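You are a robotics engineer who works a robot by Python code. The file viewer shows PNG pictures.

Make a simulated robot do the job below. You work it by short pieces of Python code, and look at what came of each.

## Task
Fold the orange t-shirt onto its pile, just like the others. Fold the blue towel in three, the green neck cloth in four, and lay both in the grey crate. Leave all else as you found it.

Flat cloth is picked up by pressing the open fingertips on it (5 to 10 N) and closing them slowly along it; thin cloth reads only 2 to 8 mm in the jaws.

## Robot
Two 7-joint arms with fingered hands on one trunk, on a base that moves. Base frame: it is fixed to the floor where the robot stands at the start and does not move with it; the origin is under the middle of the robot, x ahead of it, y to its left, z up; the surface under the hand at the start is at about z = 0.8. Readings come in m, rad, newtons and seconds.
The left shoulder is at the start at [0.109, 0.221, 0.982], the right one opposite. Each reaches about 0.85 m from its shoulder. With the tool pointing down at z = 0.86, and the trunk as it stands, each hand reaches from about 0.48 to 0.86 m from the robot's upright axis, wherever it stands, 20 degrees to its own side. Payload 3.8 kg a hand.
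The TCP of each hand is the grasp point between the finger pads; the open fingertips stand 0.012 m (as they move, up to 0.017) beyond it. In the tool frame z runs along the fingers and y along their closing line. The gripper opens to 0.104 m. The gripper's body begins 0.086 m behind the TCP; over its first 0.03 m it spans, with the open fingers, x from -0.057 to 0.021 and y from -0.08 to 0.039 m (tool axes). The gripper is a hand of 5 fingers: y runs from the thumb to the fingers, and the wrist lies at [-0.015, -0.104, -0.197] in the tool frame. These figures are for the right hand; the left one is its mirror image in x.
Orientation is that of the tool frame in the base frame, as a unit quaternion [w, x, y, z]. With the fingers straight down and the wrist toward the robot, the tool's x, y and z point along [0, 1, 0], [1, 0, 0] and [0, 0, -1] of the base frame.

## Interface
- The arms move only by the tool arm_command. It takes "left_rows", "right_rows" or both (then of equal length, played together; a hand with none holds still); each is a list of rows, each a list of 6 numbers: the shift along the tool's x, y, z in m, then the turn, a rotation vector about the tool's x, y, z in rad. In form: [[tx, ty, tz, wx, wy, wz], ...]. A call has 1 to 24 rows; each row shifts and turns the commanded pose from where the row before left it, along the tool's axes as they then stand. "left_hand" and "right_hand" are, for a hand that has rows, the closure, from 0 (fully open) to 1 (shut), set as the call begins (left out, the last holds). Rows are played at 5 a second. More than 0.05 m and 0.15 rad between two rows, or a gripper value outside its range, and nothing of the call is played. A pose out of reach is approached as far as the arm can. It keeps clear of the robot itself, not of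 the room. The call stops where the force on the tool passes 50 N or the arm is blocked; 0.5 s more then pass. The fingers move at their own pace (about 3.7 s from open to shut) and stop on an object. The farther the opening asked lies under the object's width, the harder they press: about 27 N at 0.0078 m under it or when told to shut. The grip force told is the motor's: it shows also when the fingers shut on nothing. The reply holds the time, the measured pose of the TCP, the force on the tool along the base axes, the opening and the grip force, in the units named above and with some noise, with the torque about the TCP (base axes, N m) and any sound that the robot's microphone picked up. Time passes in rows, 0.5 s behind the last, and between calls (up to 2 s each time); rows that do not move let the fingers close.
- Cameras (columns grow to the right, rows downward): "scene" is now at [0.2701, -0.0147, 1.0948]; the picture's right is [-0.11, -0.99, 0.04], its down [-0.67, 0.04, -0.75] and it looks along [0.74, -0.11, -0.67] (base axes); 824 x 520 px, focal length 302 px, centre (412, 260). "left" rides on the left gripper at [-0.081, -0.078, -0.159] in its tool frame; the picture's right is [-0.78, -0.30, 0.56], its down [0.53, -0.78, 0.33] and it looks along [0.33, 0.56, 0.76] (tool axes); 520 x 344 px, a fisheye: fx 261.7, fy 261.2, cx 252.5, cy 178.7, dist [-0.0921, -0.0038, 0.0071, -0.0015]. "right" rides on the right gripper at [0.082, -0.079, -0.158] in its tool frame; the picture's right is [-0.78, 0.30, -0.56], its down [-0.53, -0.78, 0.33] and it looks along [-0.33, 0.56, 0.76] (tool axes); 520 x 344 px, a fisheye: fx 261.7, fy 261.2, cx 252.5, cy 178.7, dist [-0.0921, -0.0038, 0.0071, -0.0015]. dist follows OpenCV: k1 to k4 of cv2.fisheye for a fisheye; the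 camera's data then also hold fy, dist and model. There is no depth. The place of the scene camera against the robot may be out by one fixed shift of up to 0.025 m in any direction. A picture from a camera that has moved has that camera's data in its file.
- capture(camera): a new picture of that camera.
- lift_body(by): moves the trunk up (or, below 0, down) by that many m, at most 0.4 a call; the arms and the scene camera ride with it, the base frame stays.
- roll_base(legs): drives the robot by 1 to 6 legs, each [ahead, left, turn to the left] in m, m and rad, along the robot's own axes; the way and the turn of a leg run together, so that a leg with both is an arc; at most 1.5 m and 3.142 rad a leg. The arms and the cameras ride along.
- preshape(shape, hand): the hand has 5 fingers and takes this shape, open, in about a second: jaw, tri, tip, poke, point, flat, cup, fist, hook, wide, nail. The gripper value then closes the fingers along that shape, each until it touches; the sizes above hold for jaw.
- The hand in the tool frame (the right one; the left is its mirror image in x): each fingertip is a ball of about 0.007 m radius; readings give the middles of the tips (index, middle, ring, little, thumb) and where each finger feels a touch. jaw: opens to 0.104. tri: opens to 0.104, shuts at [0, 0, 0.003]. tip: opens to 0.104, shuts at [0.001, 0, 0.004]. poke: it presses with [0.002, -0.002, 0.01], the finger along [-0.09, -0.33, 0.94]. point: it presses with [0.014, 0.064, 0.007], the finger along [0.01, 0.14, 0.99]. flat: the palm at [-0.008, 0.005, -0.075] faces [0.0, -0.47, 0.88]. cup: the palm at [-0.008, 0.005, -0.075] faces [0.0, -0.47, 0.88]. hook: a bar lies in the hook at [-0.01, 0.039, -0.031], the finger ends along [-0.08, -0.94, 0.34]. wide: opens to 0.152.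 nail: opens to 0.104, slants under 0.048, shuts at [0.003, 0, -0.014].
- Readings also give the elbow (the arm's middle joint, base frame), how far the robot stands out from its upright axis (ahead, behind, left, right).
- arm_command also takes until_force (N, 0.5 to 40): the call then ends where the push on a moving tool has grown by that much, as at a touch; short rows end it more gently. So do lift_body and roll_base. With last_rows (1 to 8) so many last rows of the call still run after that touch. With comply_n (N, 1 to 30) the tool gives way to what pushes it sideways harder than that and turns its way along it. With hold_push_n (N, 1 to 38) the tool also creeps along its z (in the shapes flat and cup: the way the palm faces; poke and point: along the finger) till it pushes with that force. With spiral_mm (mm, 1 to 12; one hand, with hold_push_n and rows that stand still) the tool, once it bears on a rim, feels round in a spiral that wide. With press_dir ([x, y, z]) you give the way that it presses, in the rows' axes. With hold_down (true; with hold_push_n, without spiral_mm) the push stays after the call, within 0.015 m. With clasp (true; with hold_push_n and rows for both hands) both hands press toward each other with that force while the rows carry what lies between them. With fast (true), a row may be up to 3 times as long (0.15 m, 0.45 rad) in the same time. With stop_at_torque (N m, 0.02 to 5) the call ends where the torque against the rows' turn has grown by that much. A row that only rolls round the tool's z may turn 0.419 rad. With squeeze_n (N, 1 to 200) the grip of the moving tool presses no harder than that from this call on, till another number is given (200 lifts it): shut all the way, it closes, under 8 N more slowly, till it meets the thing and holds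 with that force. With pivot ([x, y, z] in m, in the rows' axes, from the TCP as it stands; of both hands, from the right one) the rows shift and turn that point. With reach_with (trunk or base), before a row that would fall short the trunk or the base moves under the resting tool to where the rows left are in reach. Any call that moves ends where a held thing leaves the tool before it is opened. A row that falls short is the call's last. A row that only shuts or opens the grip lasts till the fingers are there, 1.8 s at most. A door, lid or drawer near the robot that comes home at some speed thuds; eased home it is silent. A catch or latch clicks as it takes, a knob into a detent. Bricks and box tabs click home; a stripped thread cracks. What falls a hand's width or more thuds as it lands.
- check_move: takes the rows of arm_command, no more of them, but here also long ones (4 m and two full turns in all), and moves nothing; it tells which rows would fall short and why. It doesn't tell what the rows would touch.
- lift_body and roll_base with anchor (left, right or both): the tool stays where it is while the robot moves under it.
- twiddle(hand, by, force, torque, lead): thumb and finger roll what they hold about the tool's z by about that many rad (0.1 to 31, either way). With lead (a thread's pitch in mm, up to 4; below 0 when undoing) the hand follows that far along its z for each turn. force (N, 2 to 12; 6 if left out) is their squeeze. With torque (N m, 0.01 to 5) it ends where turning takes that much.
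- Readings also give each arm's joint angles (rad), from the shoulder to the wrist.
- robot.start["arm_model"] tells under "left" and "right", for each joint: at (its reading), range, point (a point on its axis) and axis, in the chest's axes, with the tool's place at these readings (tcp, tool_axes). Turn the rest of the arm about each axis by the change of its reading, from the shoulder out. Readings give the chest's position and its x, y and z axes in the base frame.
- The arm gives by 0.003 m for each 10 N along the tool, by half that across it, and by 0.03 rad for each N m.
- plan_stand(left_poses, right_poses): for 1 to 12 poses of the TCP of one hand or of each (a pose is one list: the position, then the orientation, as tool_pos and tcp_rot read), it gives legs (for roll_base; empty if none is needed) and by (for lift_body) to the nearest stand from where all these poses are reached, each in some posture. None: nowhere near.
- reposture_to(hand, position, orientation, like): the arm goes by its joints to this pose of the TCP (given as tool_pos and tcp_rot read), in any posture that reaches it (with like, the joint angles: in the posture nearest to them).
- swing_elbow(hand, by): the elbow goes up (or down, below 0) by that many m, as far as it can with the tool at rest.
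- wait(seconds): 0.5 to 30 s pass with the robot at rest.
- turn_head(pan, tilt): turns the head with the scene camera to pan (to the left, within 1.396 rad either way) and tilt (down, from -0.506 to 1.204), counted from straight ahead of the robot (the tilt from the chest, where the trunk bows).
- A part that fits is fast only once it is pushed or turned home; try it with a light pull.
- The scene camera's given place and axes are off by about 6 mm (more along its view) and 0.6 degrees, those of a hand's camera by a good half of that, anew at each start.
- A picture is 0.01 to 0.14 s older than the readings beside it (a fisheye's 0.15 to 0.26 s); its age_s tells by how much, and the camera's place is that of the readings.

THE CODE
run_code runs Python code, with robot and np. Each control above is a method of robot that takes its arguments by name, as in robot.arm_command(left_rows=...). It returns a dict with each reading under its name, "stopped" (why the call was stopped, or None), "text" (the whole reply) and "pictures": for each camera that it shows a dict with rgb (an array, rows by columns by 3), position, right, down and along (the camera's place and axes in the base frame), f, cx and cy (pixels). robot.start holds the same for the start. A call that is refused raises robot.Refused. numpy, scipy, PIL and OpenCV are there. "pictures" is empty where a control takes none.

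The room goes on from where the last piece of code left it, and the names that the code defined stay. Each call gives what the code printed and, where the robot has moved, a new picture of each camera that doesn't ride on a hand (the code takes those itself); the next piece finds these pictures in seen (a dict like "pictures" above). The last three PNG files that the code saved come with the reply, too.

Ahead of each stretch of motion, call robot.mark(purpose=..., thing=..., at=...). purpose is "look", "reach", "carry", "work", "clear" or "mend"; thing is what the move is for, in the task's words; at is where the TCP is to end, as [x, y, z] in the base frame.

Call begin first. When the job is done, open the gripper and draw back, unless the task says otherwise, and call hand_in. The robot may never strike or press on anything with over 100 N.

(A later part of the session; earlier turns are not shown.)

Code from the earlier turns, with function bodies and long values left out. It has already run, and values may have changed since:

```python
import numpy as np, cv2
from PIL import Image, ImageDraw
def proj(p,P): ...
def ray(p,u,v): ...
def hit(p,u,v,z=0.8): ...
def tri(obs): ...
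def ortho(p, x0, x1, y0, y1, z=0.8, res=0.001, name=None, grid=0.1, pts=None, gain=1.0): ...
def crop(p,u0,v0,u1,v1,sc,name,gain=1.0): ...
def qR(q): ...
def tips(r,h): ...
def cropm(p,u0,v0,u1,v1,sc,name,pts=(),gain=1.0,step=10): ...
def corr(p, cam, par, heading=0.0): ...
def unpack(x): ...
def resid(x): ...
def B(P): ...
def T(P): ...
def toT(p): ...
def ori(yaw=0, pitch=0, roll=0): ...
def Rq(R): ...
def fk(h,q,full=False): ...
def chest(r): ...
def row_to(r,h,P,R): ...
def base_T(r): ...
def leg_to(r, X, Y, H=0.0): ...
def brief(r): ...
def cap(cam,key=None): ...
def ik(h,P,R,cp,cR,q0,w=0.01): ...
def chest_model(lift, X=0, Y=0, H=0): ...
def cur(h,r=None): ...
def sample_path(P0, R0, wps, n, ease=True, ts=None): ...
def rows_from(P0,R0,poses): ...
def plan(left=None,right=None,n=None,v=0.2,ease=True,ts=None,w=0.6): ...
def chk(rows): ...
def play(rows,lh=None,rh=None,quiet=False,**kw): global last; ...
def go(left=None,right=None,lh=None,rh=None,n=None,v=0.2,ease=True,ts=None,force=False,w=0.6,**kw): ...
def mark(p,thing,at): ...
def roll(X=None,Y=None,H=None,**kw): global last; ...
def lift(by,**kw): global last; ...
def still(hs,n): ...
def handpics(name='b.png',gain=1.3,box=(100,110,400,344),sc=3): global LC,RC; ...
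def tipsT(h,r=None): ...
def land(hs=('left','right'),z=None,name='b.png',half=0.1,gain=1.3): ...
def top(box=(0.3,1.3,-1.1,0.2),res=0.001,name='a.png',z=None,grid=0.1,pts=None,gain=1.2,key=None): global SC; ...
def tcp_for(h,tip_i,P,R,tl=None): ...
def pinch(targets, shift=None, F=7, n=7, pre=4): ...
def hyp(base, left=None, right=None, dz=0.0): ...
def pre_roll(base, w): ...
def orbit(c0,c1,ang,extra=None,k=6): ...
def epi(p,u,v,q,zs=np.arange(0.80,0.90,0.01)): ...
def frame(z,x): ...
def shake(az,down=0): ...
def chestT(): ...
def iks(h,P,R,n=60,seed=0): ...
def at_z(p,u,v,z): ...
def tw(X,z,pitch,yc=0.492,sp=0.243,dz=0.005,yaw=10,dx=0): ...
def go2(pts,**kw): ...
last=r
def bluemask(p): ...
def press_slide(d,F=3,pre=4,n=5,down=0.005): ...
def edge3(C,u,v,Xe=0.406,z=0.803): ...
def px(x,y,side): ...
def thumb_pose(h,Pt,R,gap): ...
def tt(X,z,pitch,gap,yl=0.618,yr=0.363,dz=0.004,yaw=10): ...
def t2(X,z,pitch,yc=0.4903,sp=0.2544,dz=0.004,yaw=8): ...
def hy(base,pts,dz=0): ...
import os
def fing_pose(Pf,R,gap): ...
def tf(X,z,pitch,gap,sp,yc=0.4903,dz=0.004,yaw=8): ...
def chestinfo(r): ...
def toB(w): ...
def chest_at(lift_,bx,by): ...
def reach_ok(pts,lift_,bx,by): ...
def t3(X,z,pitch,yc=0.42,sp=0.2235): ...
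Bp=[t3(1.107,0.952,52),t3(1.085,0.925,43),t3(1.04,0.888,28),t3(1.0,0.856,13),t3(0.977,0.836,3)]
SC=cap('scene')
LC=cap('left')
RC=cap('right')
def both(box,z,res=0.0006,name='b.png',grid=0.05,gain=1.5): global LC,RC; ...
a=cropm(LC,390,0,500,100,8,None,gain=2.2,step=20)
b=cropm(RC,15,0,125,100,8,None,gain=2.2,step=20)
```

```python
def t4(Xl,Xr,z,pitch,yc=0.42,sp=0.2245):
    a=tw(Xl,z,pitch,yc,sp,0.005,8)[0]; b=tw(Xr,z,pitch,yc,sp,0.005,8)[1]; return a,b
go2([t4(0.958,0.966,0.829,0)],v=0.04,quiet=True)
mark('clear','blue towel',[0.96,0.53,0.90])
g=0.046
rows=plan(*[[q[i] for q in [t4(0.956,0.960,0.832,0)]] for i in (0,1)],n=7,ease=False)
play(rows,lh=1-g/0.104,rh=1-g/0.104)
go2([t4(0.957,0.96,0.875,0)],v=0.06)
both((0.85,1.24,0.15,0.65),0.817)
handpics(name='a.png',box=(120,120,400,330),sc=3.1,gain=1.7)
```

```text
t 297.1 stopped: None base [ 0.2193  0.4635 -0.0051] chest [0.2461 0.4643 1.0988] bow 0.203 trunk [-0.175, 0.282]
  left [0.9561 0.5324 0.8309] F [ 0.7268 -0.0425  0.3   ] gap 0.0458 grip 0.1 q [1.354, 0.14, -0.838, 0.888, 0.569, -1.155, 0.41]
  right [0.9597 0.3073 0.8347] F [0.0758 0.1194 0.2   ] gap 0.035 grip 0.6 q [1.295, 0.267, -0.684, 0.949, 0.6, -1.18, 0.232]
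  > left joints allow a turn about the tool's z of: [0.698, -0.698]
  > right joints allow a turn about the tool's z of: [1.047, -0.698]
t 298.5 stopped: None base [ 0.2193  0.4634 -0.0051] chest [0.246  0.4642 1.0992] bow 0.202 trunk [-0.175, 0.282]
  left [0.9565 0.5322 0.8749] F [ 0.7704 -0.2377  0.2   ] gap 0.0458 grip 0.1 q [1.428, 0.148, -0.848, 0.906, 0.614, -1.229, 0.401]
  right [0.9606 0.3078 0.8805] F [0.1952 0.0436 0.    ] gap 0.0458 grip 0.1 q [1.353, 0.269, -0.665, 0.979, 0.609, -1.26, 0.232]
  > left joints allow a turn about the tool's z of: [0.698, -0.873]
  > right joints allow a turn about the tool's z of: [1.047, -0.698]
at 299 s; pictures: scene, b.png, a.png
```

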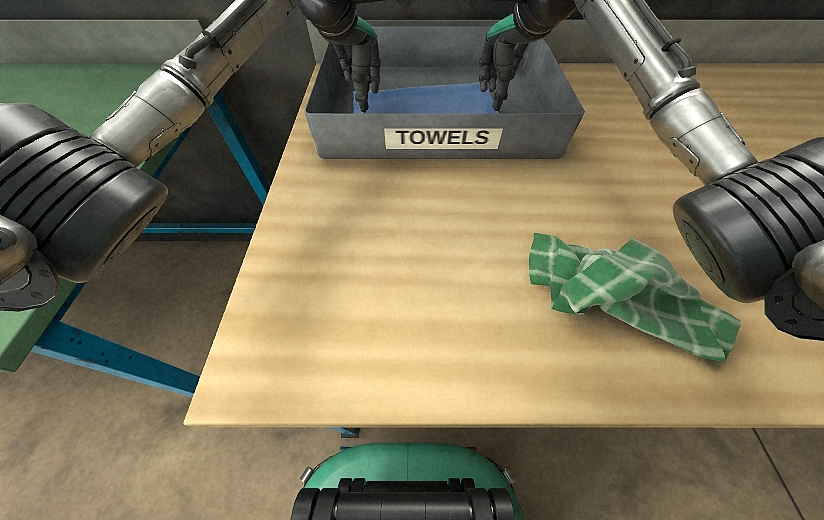

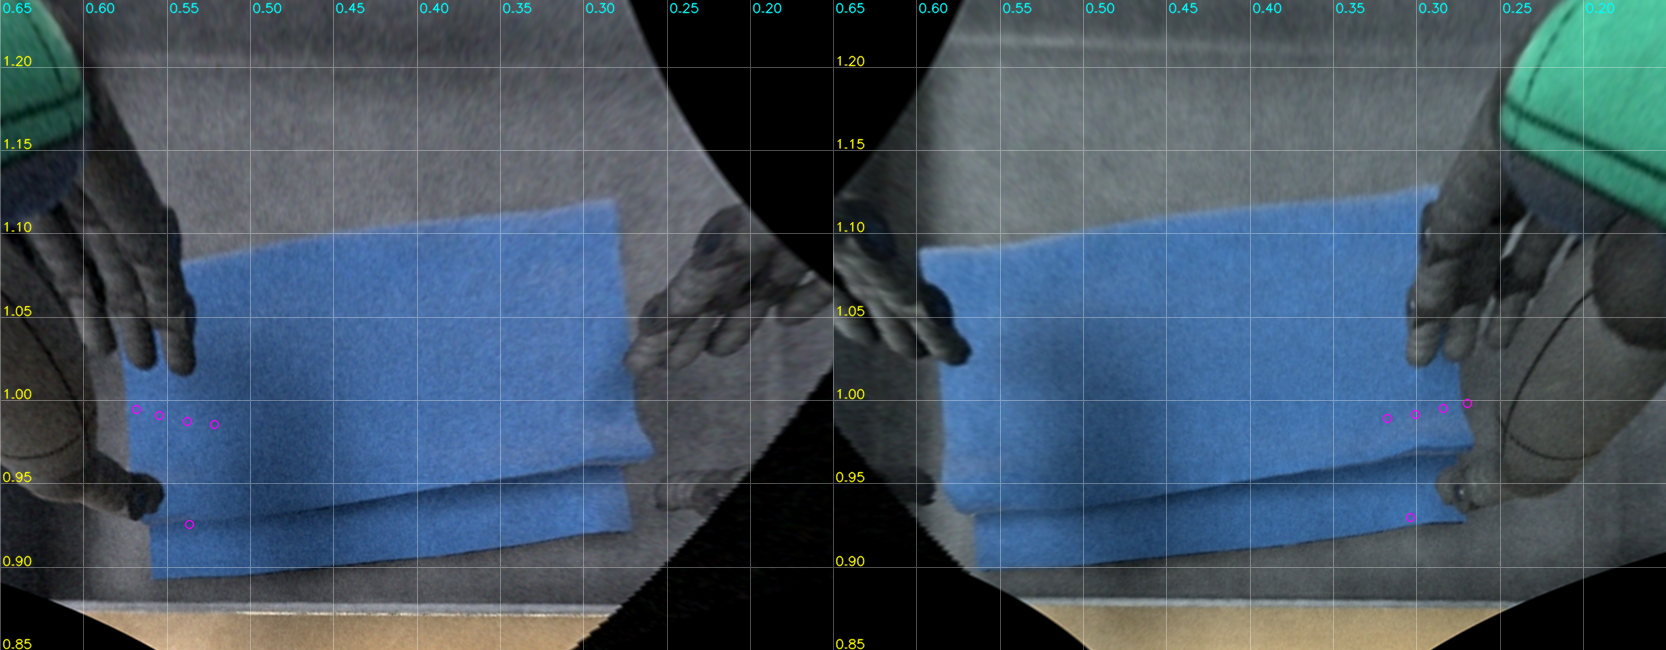

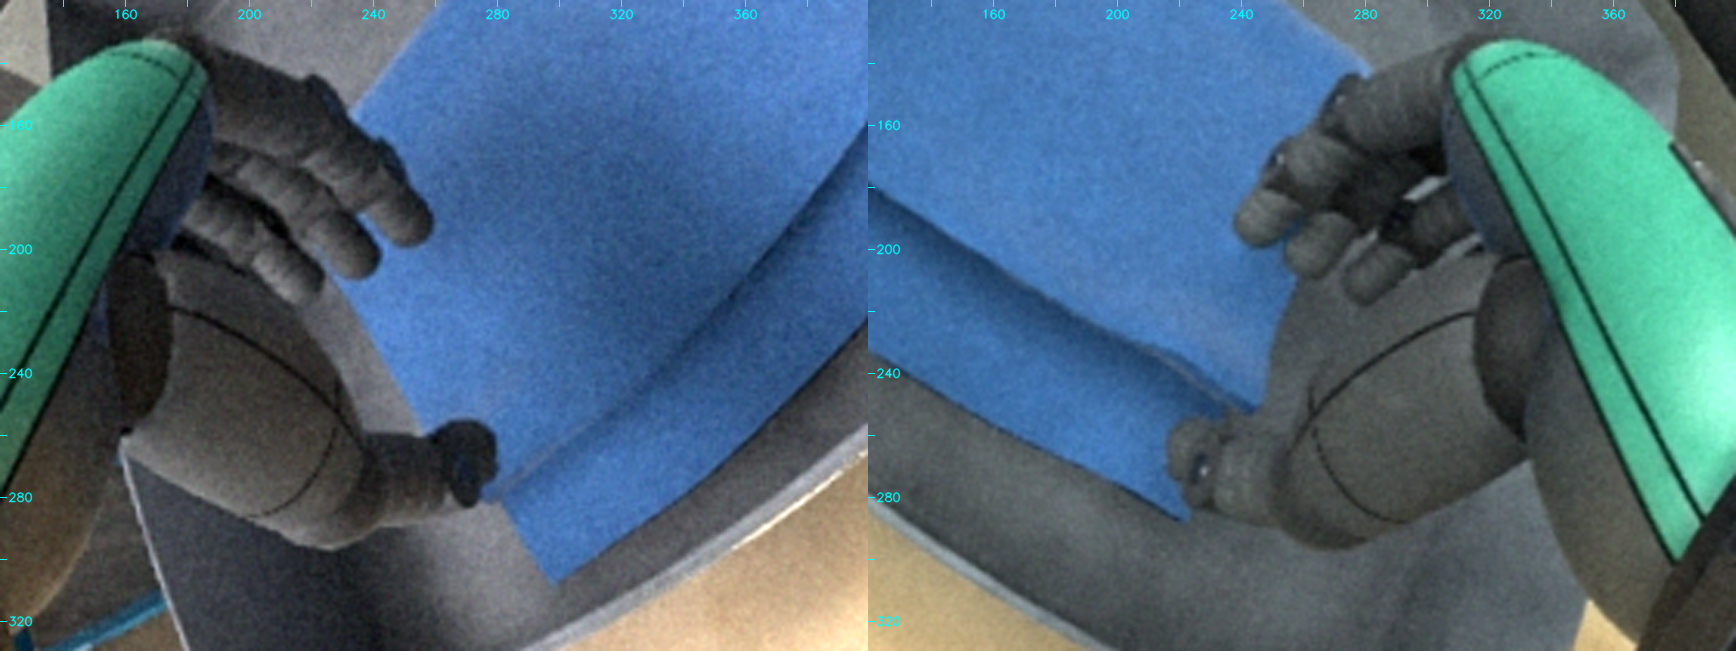

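```python
mark('mend','blue towel',[0.99,0.532,0.825])
g=0.036
def tf2(Xl,Xr,z,pitch,gap,yl=0.528,yr=0.314,dz=0.005,yaw=8):
    return fing_pose([Xl,yl,z],ori(-yaw,pitch,0),gap),fing_pose([Xr,yr,z+dz],ori(yaw,pitch,0),gap)
print(hy(tuple(base_T(last)[:2])+(np.degrees(base_T(last)[2]),),[tf2(0.971,1.004,0.826,-6,g),tf2(1.018,1.024,0.82,-2,g),tf2(1.018,1.024,0.82,6,g),tf2(1.018,1.024,0.82,6,0)]))
```

```text
left hand would fall short: row 2 (row 2: the arm is stretched; short by 0.011 m and 0.017 rad; another posture of the arm reaches the last pose; with reach_with the robot looks for a place from which the rows are in reach)
at 299 s; pictures: scene
```

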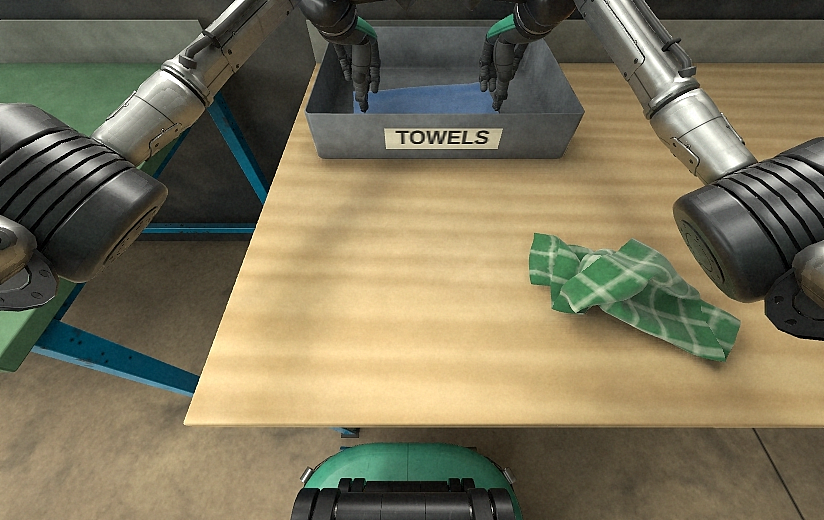

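```python
g=0.038
b_=tuple(base_T(last)[:2])+(np.degrees(base_T(last)[2]),)
print(hy(b_,[tf2(0.971,1.006,0.826,0,g),tf2(1.015,1.024,0.815,4,g),tf2(1.015,1.024,0.815,7,g),tf2(1.012,1.021,0.815,9,0)]))
go2([tf2(0.971,1.006,0.831,-1,g)],v=0.06,lh=1-g/0.104,rh=1-g/0.104)
print(tipsT('left'),tipsT('right'))
land(z=0.815,half=0.07,gain=1.7)
```

```text
every row is in reach
t 300.3 stopped: None base [ 0.2193  0.4634 -0.0051] chest [0.2461 0.4643 1.0992] bow 0.202 trunk [-0.175, 0.282]
  left [0.9457 0.5318 0.8355] F [ 0.4776 -0.3031  0.2   ] gap 0.0382 grip 0.1 q [1.347, 0.169, -0.853, 0.951, 0.595, -1.199, 0.426]
  right [0.9799 0.31   0.84  ] F [0.5098 0.0115 0.2   ] gap 0.0379 grip 0.0 q [1.391, 0.18, -0.675, 0.731, 0.606, -1.124, 0.154]
  > left joints allow a turn about the tool's z of: [0.698, -0.873]
  > right joints allow a turn about the tool's z of: [0.698, -0.349]
[[0.9708 0.5225 0.8303]
 [0.9729 0.5393 0.8315]
 [0.9759 0.5551 0.8345]
 [0.9805 0.5687 0.8466]
 [0.9198 0.535  0.8324]] [[1.0037 0.3193 0.8361]
 [1.007  0.3028 0.8359]
 [1.0106 0.2863 0.8392]
 [1.0148 0.272  0.8511]
 [0.9531 0.3069 0.8379]]
at 300 s; pictures: scene, b.png
```

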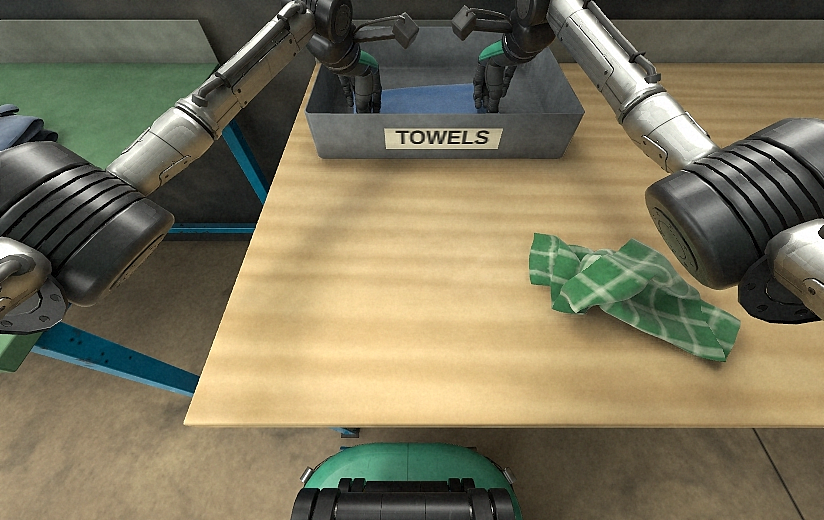

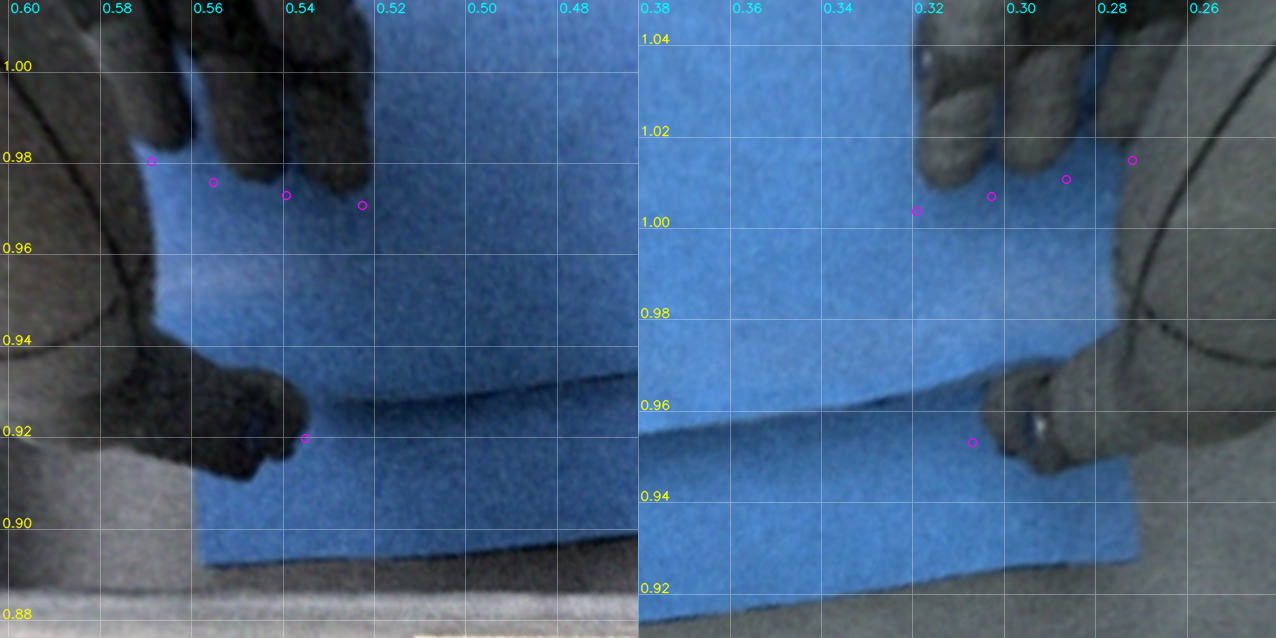

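```python
rows={}
for h,dx in (('left',-0.003),('right',0.0)):
    P,R=cur(h); P1=P+[dx,0,-0.011]
    rows[h]=rows_from(P,R,[((P+P1)/2,R)]+[(P1,R)]*5)
play(rows,hold_push_n=3)
print(last['text'])
print(tipsT('left'),tipsT('right'))
land(z=0.815,half=0.07,gain=1.7)
```

```text
t 301.7 stopped: None base [ 0.2193  0.4635 -0.0051] chest [0.2453 0.4644 1.0993] bow 0.202 trunk [-0.175, 0.282]
  left [0.9426 0.5314 0.8231] F [1.4317 0.0126 3.    ] gap 0.0386 grip 0.0 q [1.321, 0.175, -0.857, 0.963, 0.583, -1.178, 0.436]
  right [0.9796 0.3108 0.8282] F [-0.1412  0.1734  3.5   ] gap 0.0363 grip 0.0 q [1.375, 0.176, -0.677, 0.719, 0.599, -1.096, 0.15]
  > left joints allow a turn about the tool's z of: [0.698, -0.873]
  > right joints allow a turn about the tool's z of: [0.698, -0.349]
clock: 301.7
left_tool_pos: [1.0358, 0.313, 0.8231]
left_tcp_rot: [-0.005, 0.823, 0.568, -0.005]
left_wrist_force: [1.4, -0.3, 3.0]
left_mean force: [1.26, -0.22, 2.65]
left_ft_torque: [0.05, 0.02, -0.01]
left_finger_gap: 0.0386
left_grasp_force: 0.0
left_shape: jaw
left_fingertips: [[-0.0056, 0.0263, 0.0047], [0.0113, 0.026, 0.0035], [0.0274, 0.0266, 0.0004], [0.0414, 0.029, -0.0118], [-0.0005, -0.026, 0.0036]]
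left_joint angles: [1.321, 0.175, -0.857, 0.963, 0.583, -1.178, 0.436]
left_elbow: [0.6981, 0.5751, 0.98]
right_tool_pos: [1.0238, 0.0896, 0.8282]
right_tcp_rot: [-0.002, 0.734, 0.679, -0.004]
right_wrist_force: [-0.1, 0.2, 3.5]
right_mean force: [0.01, -0.14, 3.11]
right_ft_torque: [-0.01, -0.02, 0.02]
right_finger_gap: 0.0363
right_grasp_force: 0.0
right_shape: jaw
right_fingertips: [[0.0058, 0.0249, 0.0036], [-0.011, 0.0259, 0.0038], [-0.0278, 0.0271, 0.0005], [-0.0426, 0.0291, -0.0114], [0.0007, -0.0269, 0.0024]]
right_joint angles: [1.375, 0.176, -0.677, 0.719, 0.599, -1.096, 0.15]
right_elbow: [0.5929, 0.0819, 0.999]
left joints allow a turn about the tool's z of: [0.698, -0.873]
right joints allow a turn about the tool's z of: [0.698, -0.349]
trunk travel left (down, up): [-0.175, 0.282]
robot x, y, heading: [0.3151, 0.4045, -0.225]
stands out: [0.83, 0.39, 0.34, 0.33]
chest position: [0.3407, 0.3997, 1.0993]
chest axes: [[0.9545, -0.2161, -0.2054], [0.2208, 0.9753, -0.0001], [0.2003, -0.0453, 0.9787]]
head pan, tilt: [0.002, 0.782]
[[0.9677 0.5221 0.818 ]
 [0.9699 0.5389 0.8192]
 [0.9728 0.5548 0.8223]
 [0.9773 0.5683 0.8344]
 [0.9167 0.5346 0.8199]] [[1.0034 0.32   0.8244]
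 [1.0068 0.3035 0.8242]
 [1.0104 0.2871 0.8276]
 [1.0145 0.2728 0.8395]
 [0.9529 0.3077 0.826 ]]
at 302 s; pictures: scene, b.png
```

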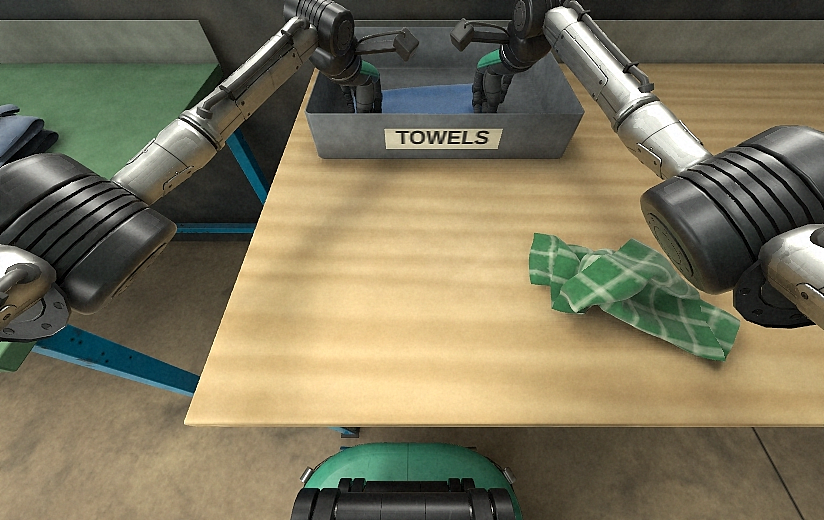

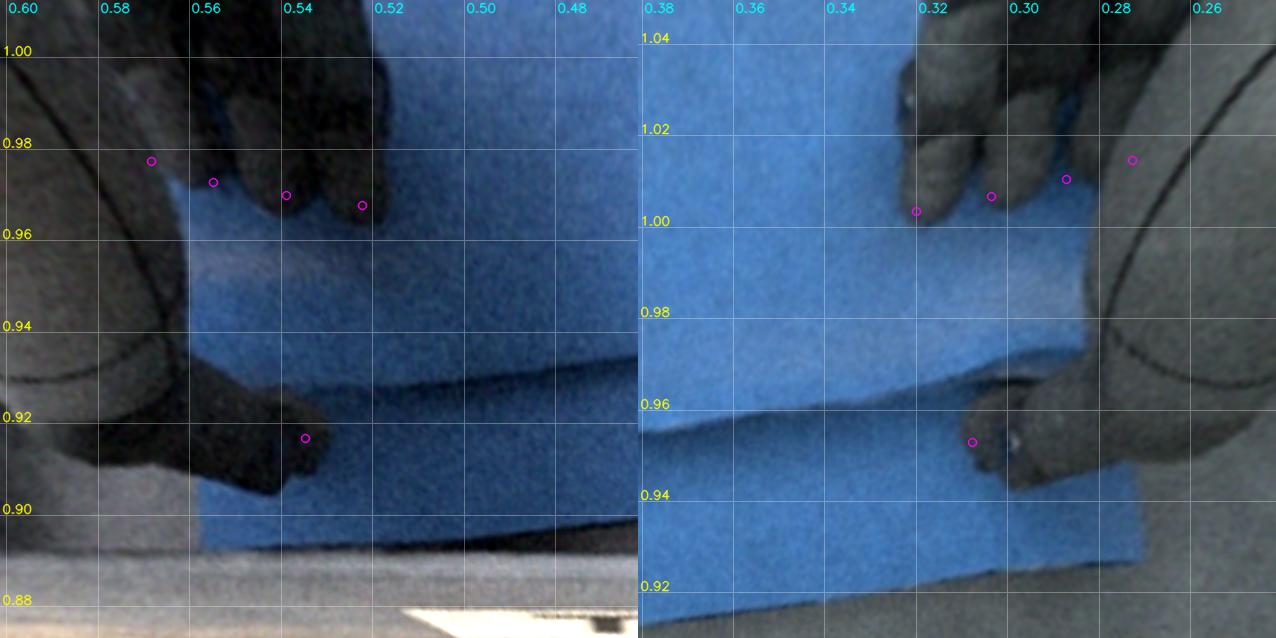

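```python
rows={}
n=7
for h,sg,d in (('left',-1,[0.046,0.0005,0]),('right',1,[0.018,-0.002,0])):
    P,R=cur(h); f=tipsT(h)[:2].mean(0); off=R.inv().apply(P-f); W=[]
    for k in range(1,n+1):
        u=k/n;u=0.5*u+0.5*(3*u*u-2*u**3); Rk=ori(sg*8,-1+5.5*u,0)
        W.append((f+np.array(d)*u+Rk.apply(off),Rk))
    rows[h]=rows_from(P,R,W)
print(chk(rows))
play(rows,hold_push_n=3)
print(tipsT('left'),tipsT('right'),last['left_ft_torque'],last['right_ft_torque'])
land(z=0.815,half=0.07,gain=1.7,name='a.png')
both((0.85,1.24,0.15,0.65),0.817)
```

```text
every row is in reach
t 303.6 stopped: None base [ 0.2194  0.4635 -0.0051] chest [0.2452 0.4643 1.0992] bow 0.202 trunk [-0.175, 0.282]
  left [0.9874 0.532  0.8215] F [-0.434   0.1079  2.4   ] gap 0.0384 grip 0.0 q [1.405, 0.065, -0.846, 0.668, 0.565, -0.972, 0.356]
  right [0.9968 0.3082 0.8264] F [-0.5213  0.4983  2.5   ] gap 0.0384 grip 0.1 q [1.374, 0.168, -0.67, 0.679, 0.588, -0.988, 0.134]
  > left joints allow a turn about the tool's z of: [0.349, -0.524]
  > right joints allow a turn about the tool's z of: [0.698, -0.349]
[[1.0123 0.5209 0.8191]
 [1.0149 0.5396 0.8199]
 [1.0172 0.5555 0.8235]
 [1.0209 0.5692 0.8354]
 [0.9619 0.535  0.816 ]] [[1.0233 0.3175 0.8249]
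 [1.0248 0.3004 0.824 ]
 [1.0275 0.2845 0.8278]
 [1.0308 0.2701 0.8399]
 [0.9703 0.305  0.8221]] [0.03, 0.02, 0.0] [-0.02, -0.01, 0.01]
at 304 s; pictures: scene, a.png, b.png
```

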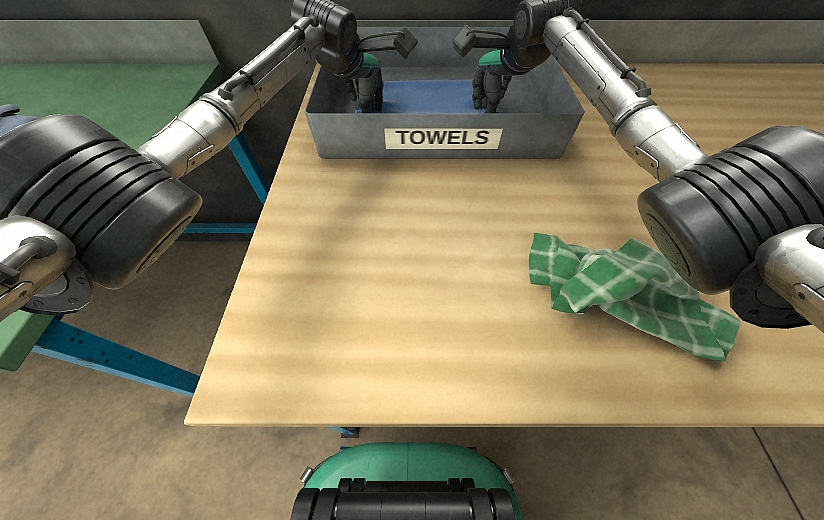

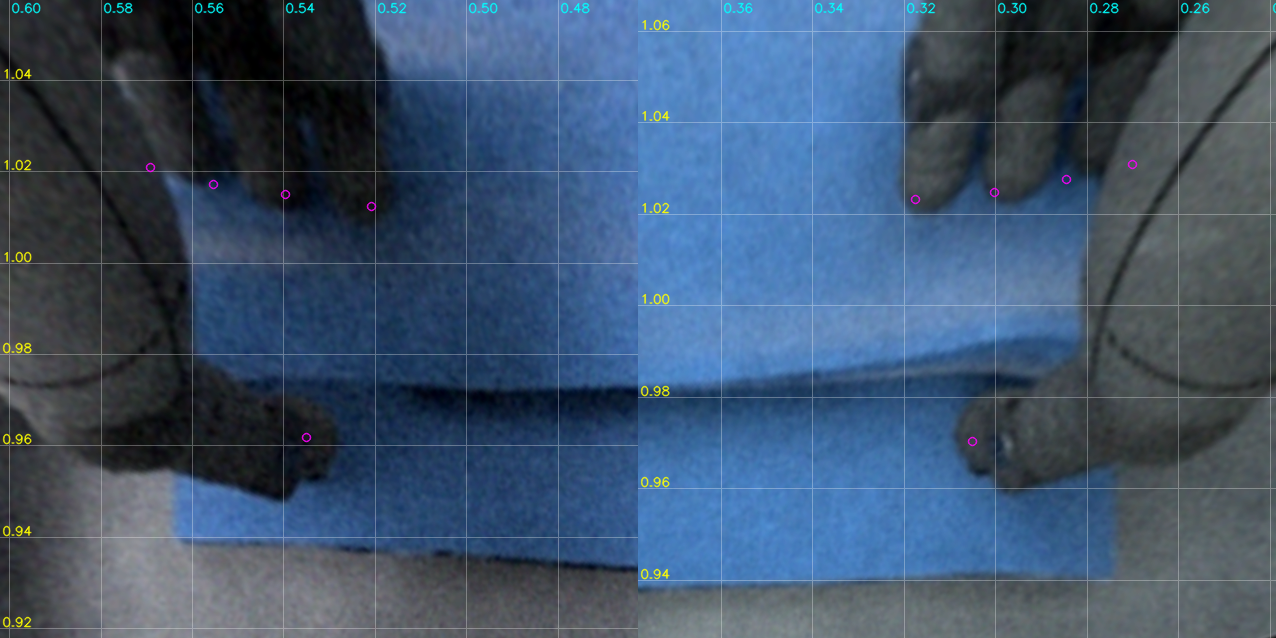

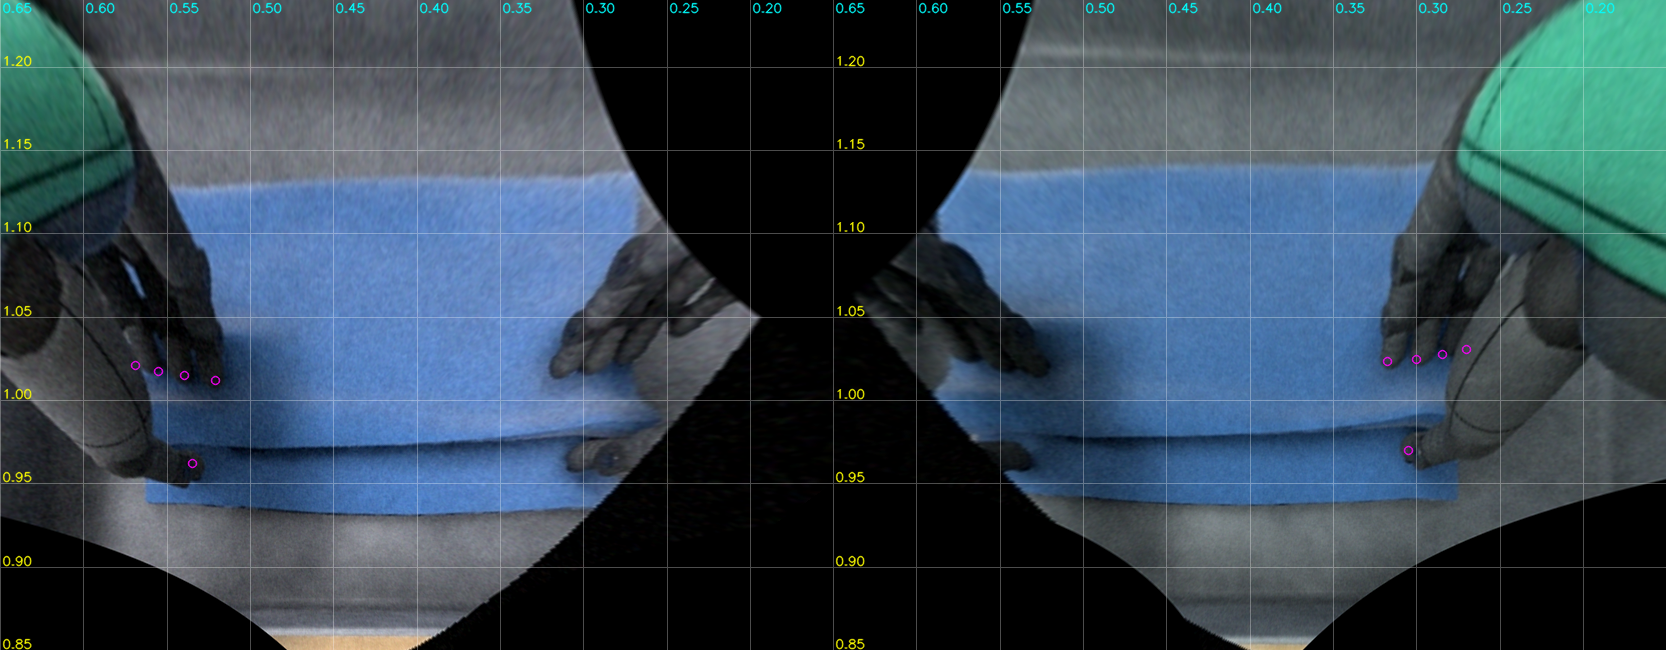

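```python
rows={}
for h,sg in (('left',-1),('right',1)):
    P,R=cur(h); f=tipsT(h)[:2].mean(0); off0=R.inv().apply(P-f); W=[]
    for k in range(1,10):
        gg=max(0.003,0.0384-0.028*(0.2*k+0.05)); p=min(13,np.degrees(np.arcsin(0.0058/(gg+0.014))))
        Rk=ori(sg*8,p,0); off=off0+[0,(0.0384-gg)/2*0.9,0]
        W.append((f+Rk.apply(off),Rk))
    rows[h]=rows_from(P,R,W)
print(chk(rows))
play(rows,lh=1,rh=1,hold_push_n=3)
for h in ('left','right'):
    P,R=cur(h); print(h,R.inv().apply(tipsT(h)-P)[[0,1,4]])
handpics(name='a.png',box=(120,120,400,330),sc=3.1,gain=1.9)
both((0.85,1.24,0.15,0.65),0.817)
```

```text
every row is in reach
t 305.9 stopped: None base [ 0.2193  0.4634 -0.0051] chest [0.245  0.4643 1.0993] bow 0.201 trunk [-0.175, 0.282]
  left [1.0028 0.5289 0.823 ] F [ 0.8473 -1.0402  3.8   ] gap 0.0 grip 27.1 q [1.333, 0.115, -0.859, 0.784, 0.468, -0.838, 0.445]
  right [1.0122 0.311  0.8286] F [-0.1642  1.1929  3.4   ] gap 0.0 grip 26.5 q [1.288, 0.211, -0.665, 0.799, 0.522, -0.843, 0.209]
  > left joints allow a turn about the tool's z of: [0.524, -0.698]
  > right joints allow a turn about the tool's z of: [0.873, -0.524]
left [[-0.0059  0.0047  0.0051]
 [ 0.0132  0.0041  0.0041]
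 [-0.0012 -0.0133  0.0043]]
right [[ 0.0063  0.0038  0.0047]
 [-0.0117  0.0032  0.0048]
 [ 0.0017 -0.0126  0.0028]]
at 306 s; pictures: scene, a.png, b.png
```

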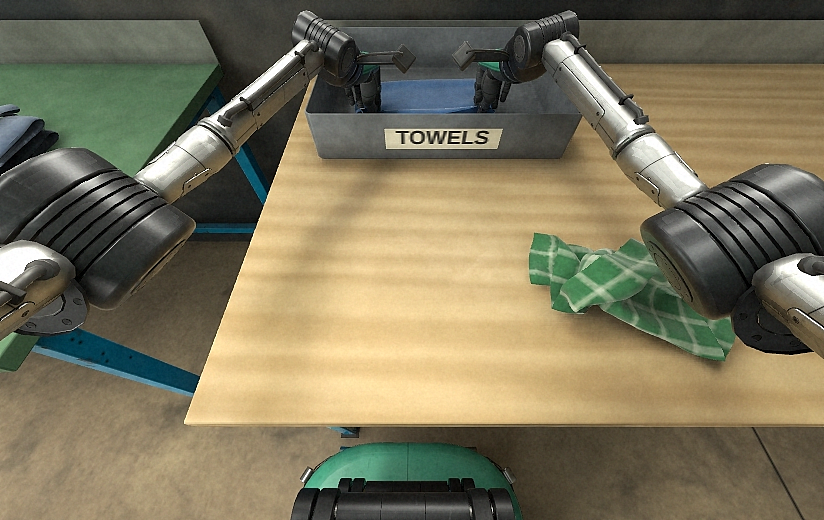

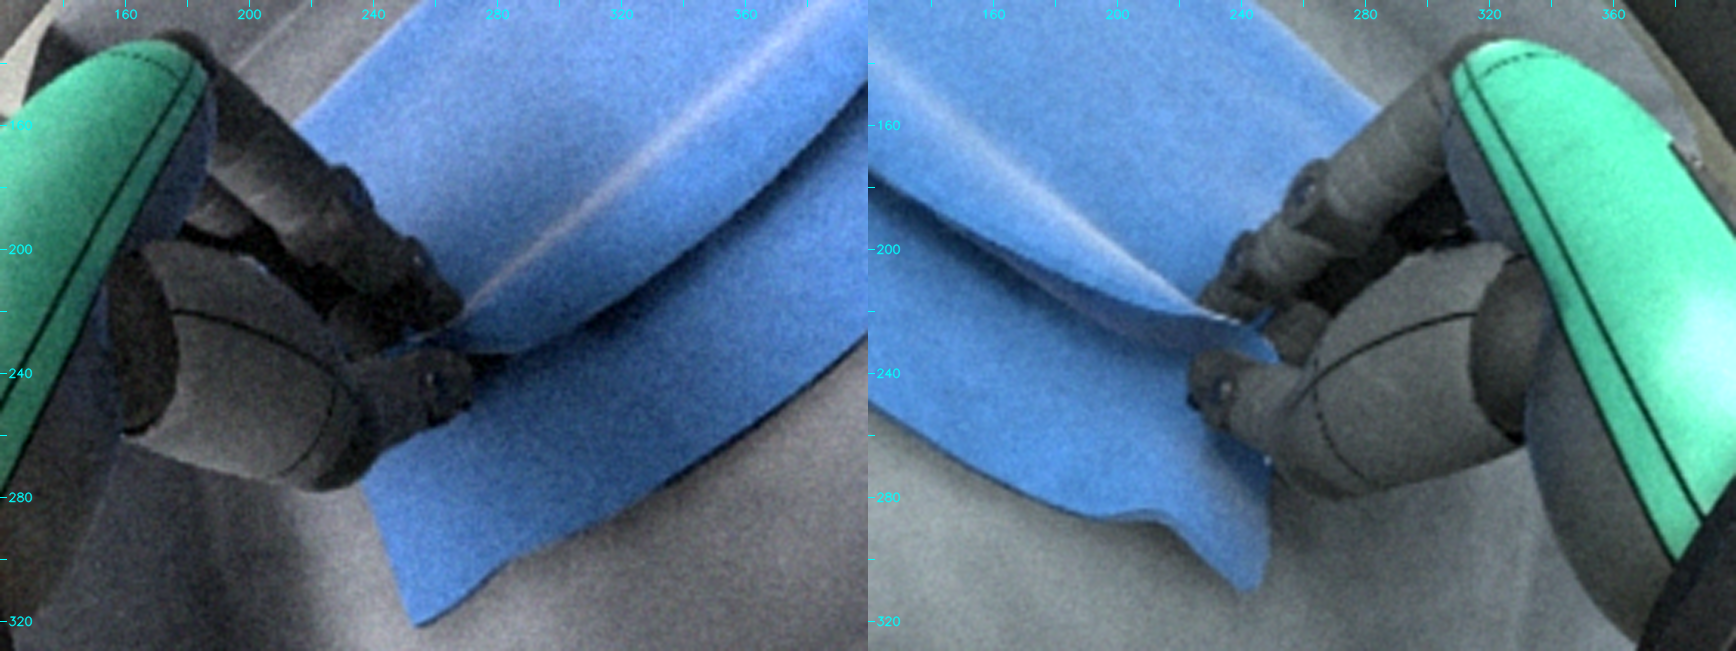

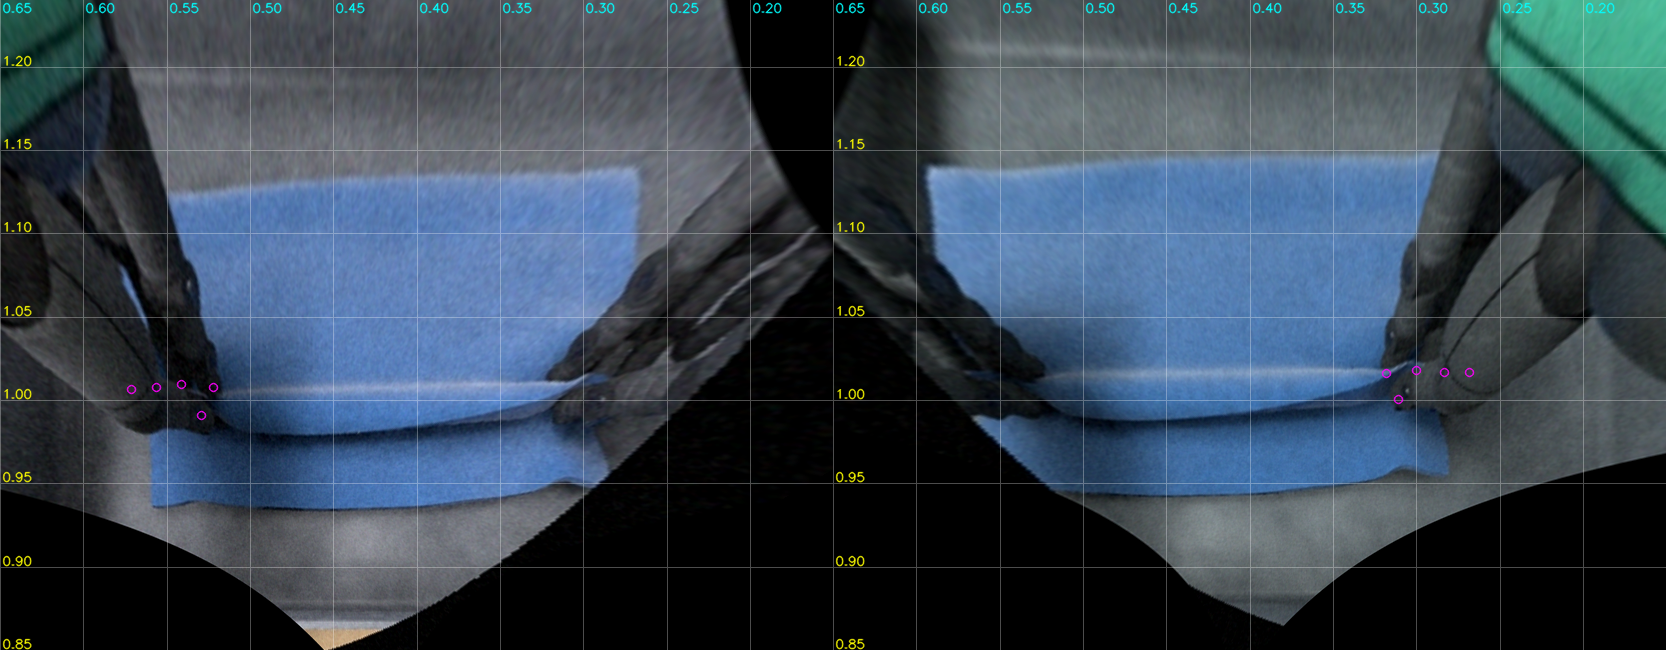

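```python
W={h:[(cur(h)[0]+[-0.003,0,0.018],ori(sg*8,16,0)),(cur(h)[0]+[-0.012,0,0.038],ori(sg*8,20,0))] for h,sg in (('left',-1),('right',1))}
go(W['left'],W['right'],v=0.06)
for h in ('left','right'):
    P,R=cur(h); print(h,R.inv().apply(tipsT(h)-P)[[0,1,4]])
handpics(name='a.png',box=(80,100,420,344),sc=2.6,gain=1.9)
both((0.85,1.24,0.15,0.65),0.809)
```

```text
t 307.7 stopped: None base [ 0.2193  0.4634 -0.0051] chest [0.2463 0.4642 1.0994] bow 0.203 trunk [-0.175, 0.282]
  left [0.9917 0.5297 0.8578] F [ 0.6188 -0.4765  0.2   ] gap 0.0 grip 27.4 q [1.257, 0.225, -0.853, 1.075, 0.342, -0.888, 0.583]
  right [0.9999 0.3102 0.864 ] F [0.3892 1.0092 0.    ] gap 0.0 grip 27.2 q [1.183, 0.316, -0.646, 1.101, 0.442, -0.867, 0.314]
  > left joints allow a turn about the tool's z of: [1.047, -1.047]
  > right joints allow a turn about the tool's z of: [1.222, -0.873]
left [[-0.0061  0.004   0.0043]
 [ 0.0093  0.0062  0.0049]
 [-0.0021 -0.0119  0.004 ]]
right [[ 0.0063  0.0038  0.0047]
 [-0.0083  0.0031  0.0049]
 [ 0.0022 -0.0121  0.0024]]
at 308 s; pictures: scene, a.png, b.png
```

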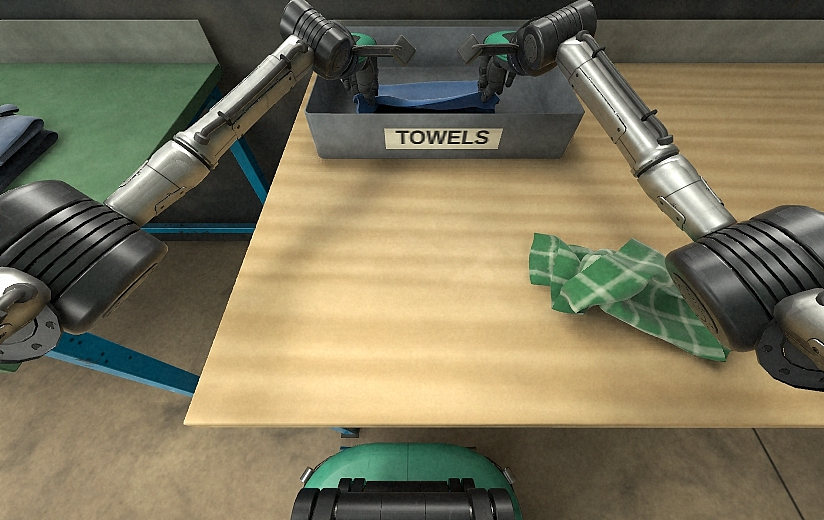

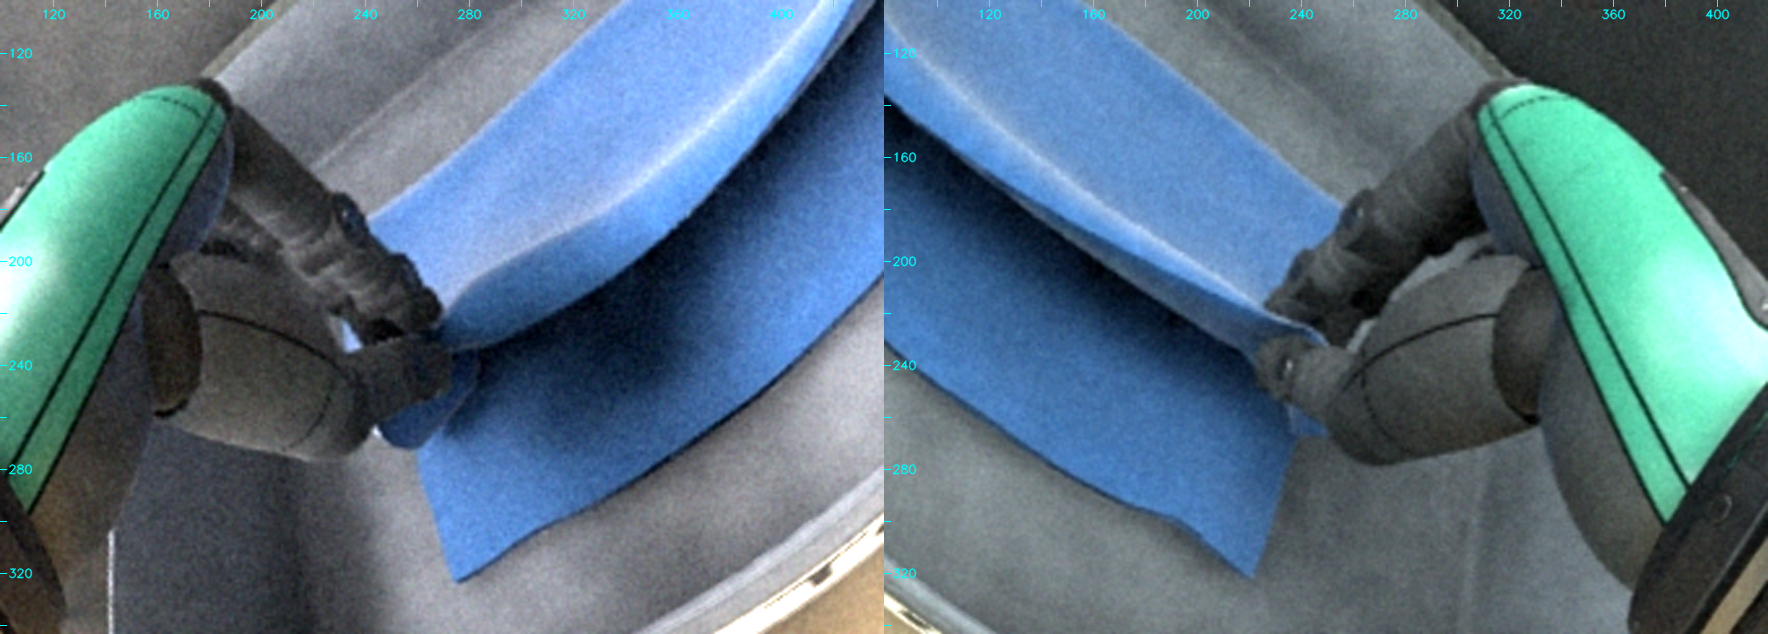

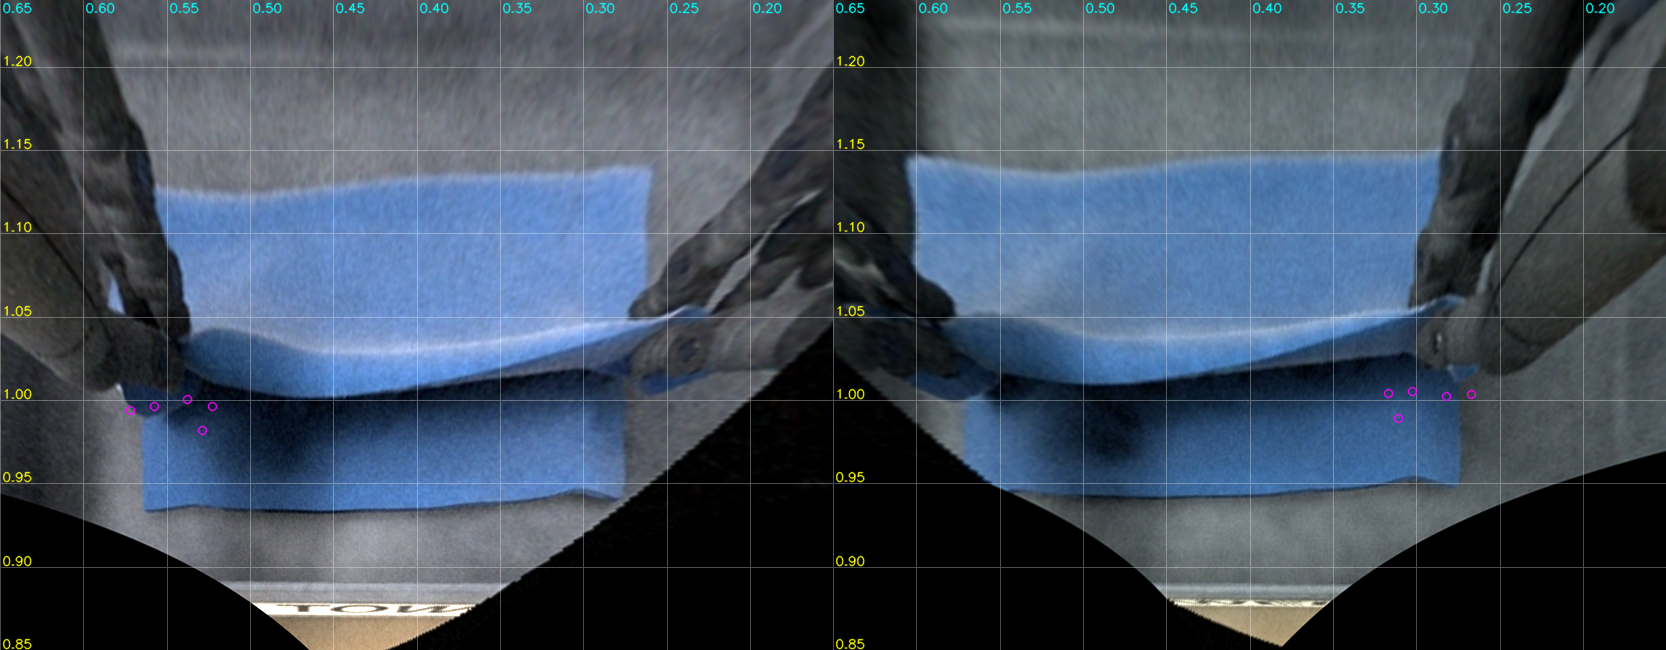

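```python
def t5(Xl,Xr,z,pitch): return ([Xl,0.531,z],ori(-8,pitch,0)),([Xr,0.309,z+0.006],ori(8,pitch,0))
go2([t5(0.973,0.983,0.853,13),t5(0.962,0.973,0.838,6),t5(0.960,0.971,0.829,4)],v=0.05)
for h in ('left','right'):
    P,R=cur(h); print(h,R.inv().apply(tipsT(h)-P)[[0,1,4]])
handpics(name='a.png',box=(80,100,420,344),sc=2.6,gain=1.9)
both((0.85,1.24,0.15,0.65),0.815)
```

```text
t 310.3 stopped: None base [ 0.2193  0.4635 -0.0051] chest [0.246  0.4641 1.0994] bow 0.202 trunk [-0.175, 0.282]
  left [0.9601 0.5309 0.8282] F [ 0.8358 -0.5304  1.5   ] gap 0.0 grip 27.2 q [1.307, 0.169, -0.838, 0.96, 0.525, -1.098, 0.445]
  right [0.971  0.3094 0.8352] F [0.3031 0.4776 0.6   ] gap 0.0 grip 27.2 q [1.265, 0.262, -0.658, 0.965, 0.557, -1.107, 0.229]
  > left joints allow a turn about the tool's z of: [0.698, -0.873]
  > right joints allow a turn about the tool's z of: [1.047, -0.698]
left [[-0.0061  0.004   0.0043]
 [ 0.0085  0.0042  0.0052]
 [-0.0024 -0.0133  0.0035]]
right [[ 0.0063  0.0038  0.0047]
 [-0.0083  0.0031  0.0049]
 [ 0.0022 -0.0121  0.0024]]
at 310 s; pictures: scene, a.png, b.png
```

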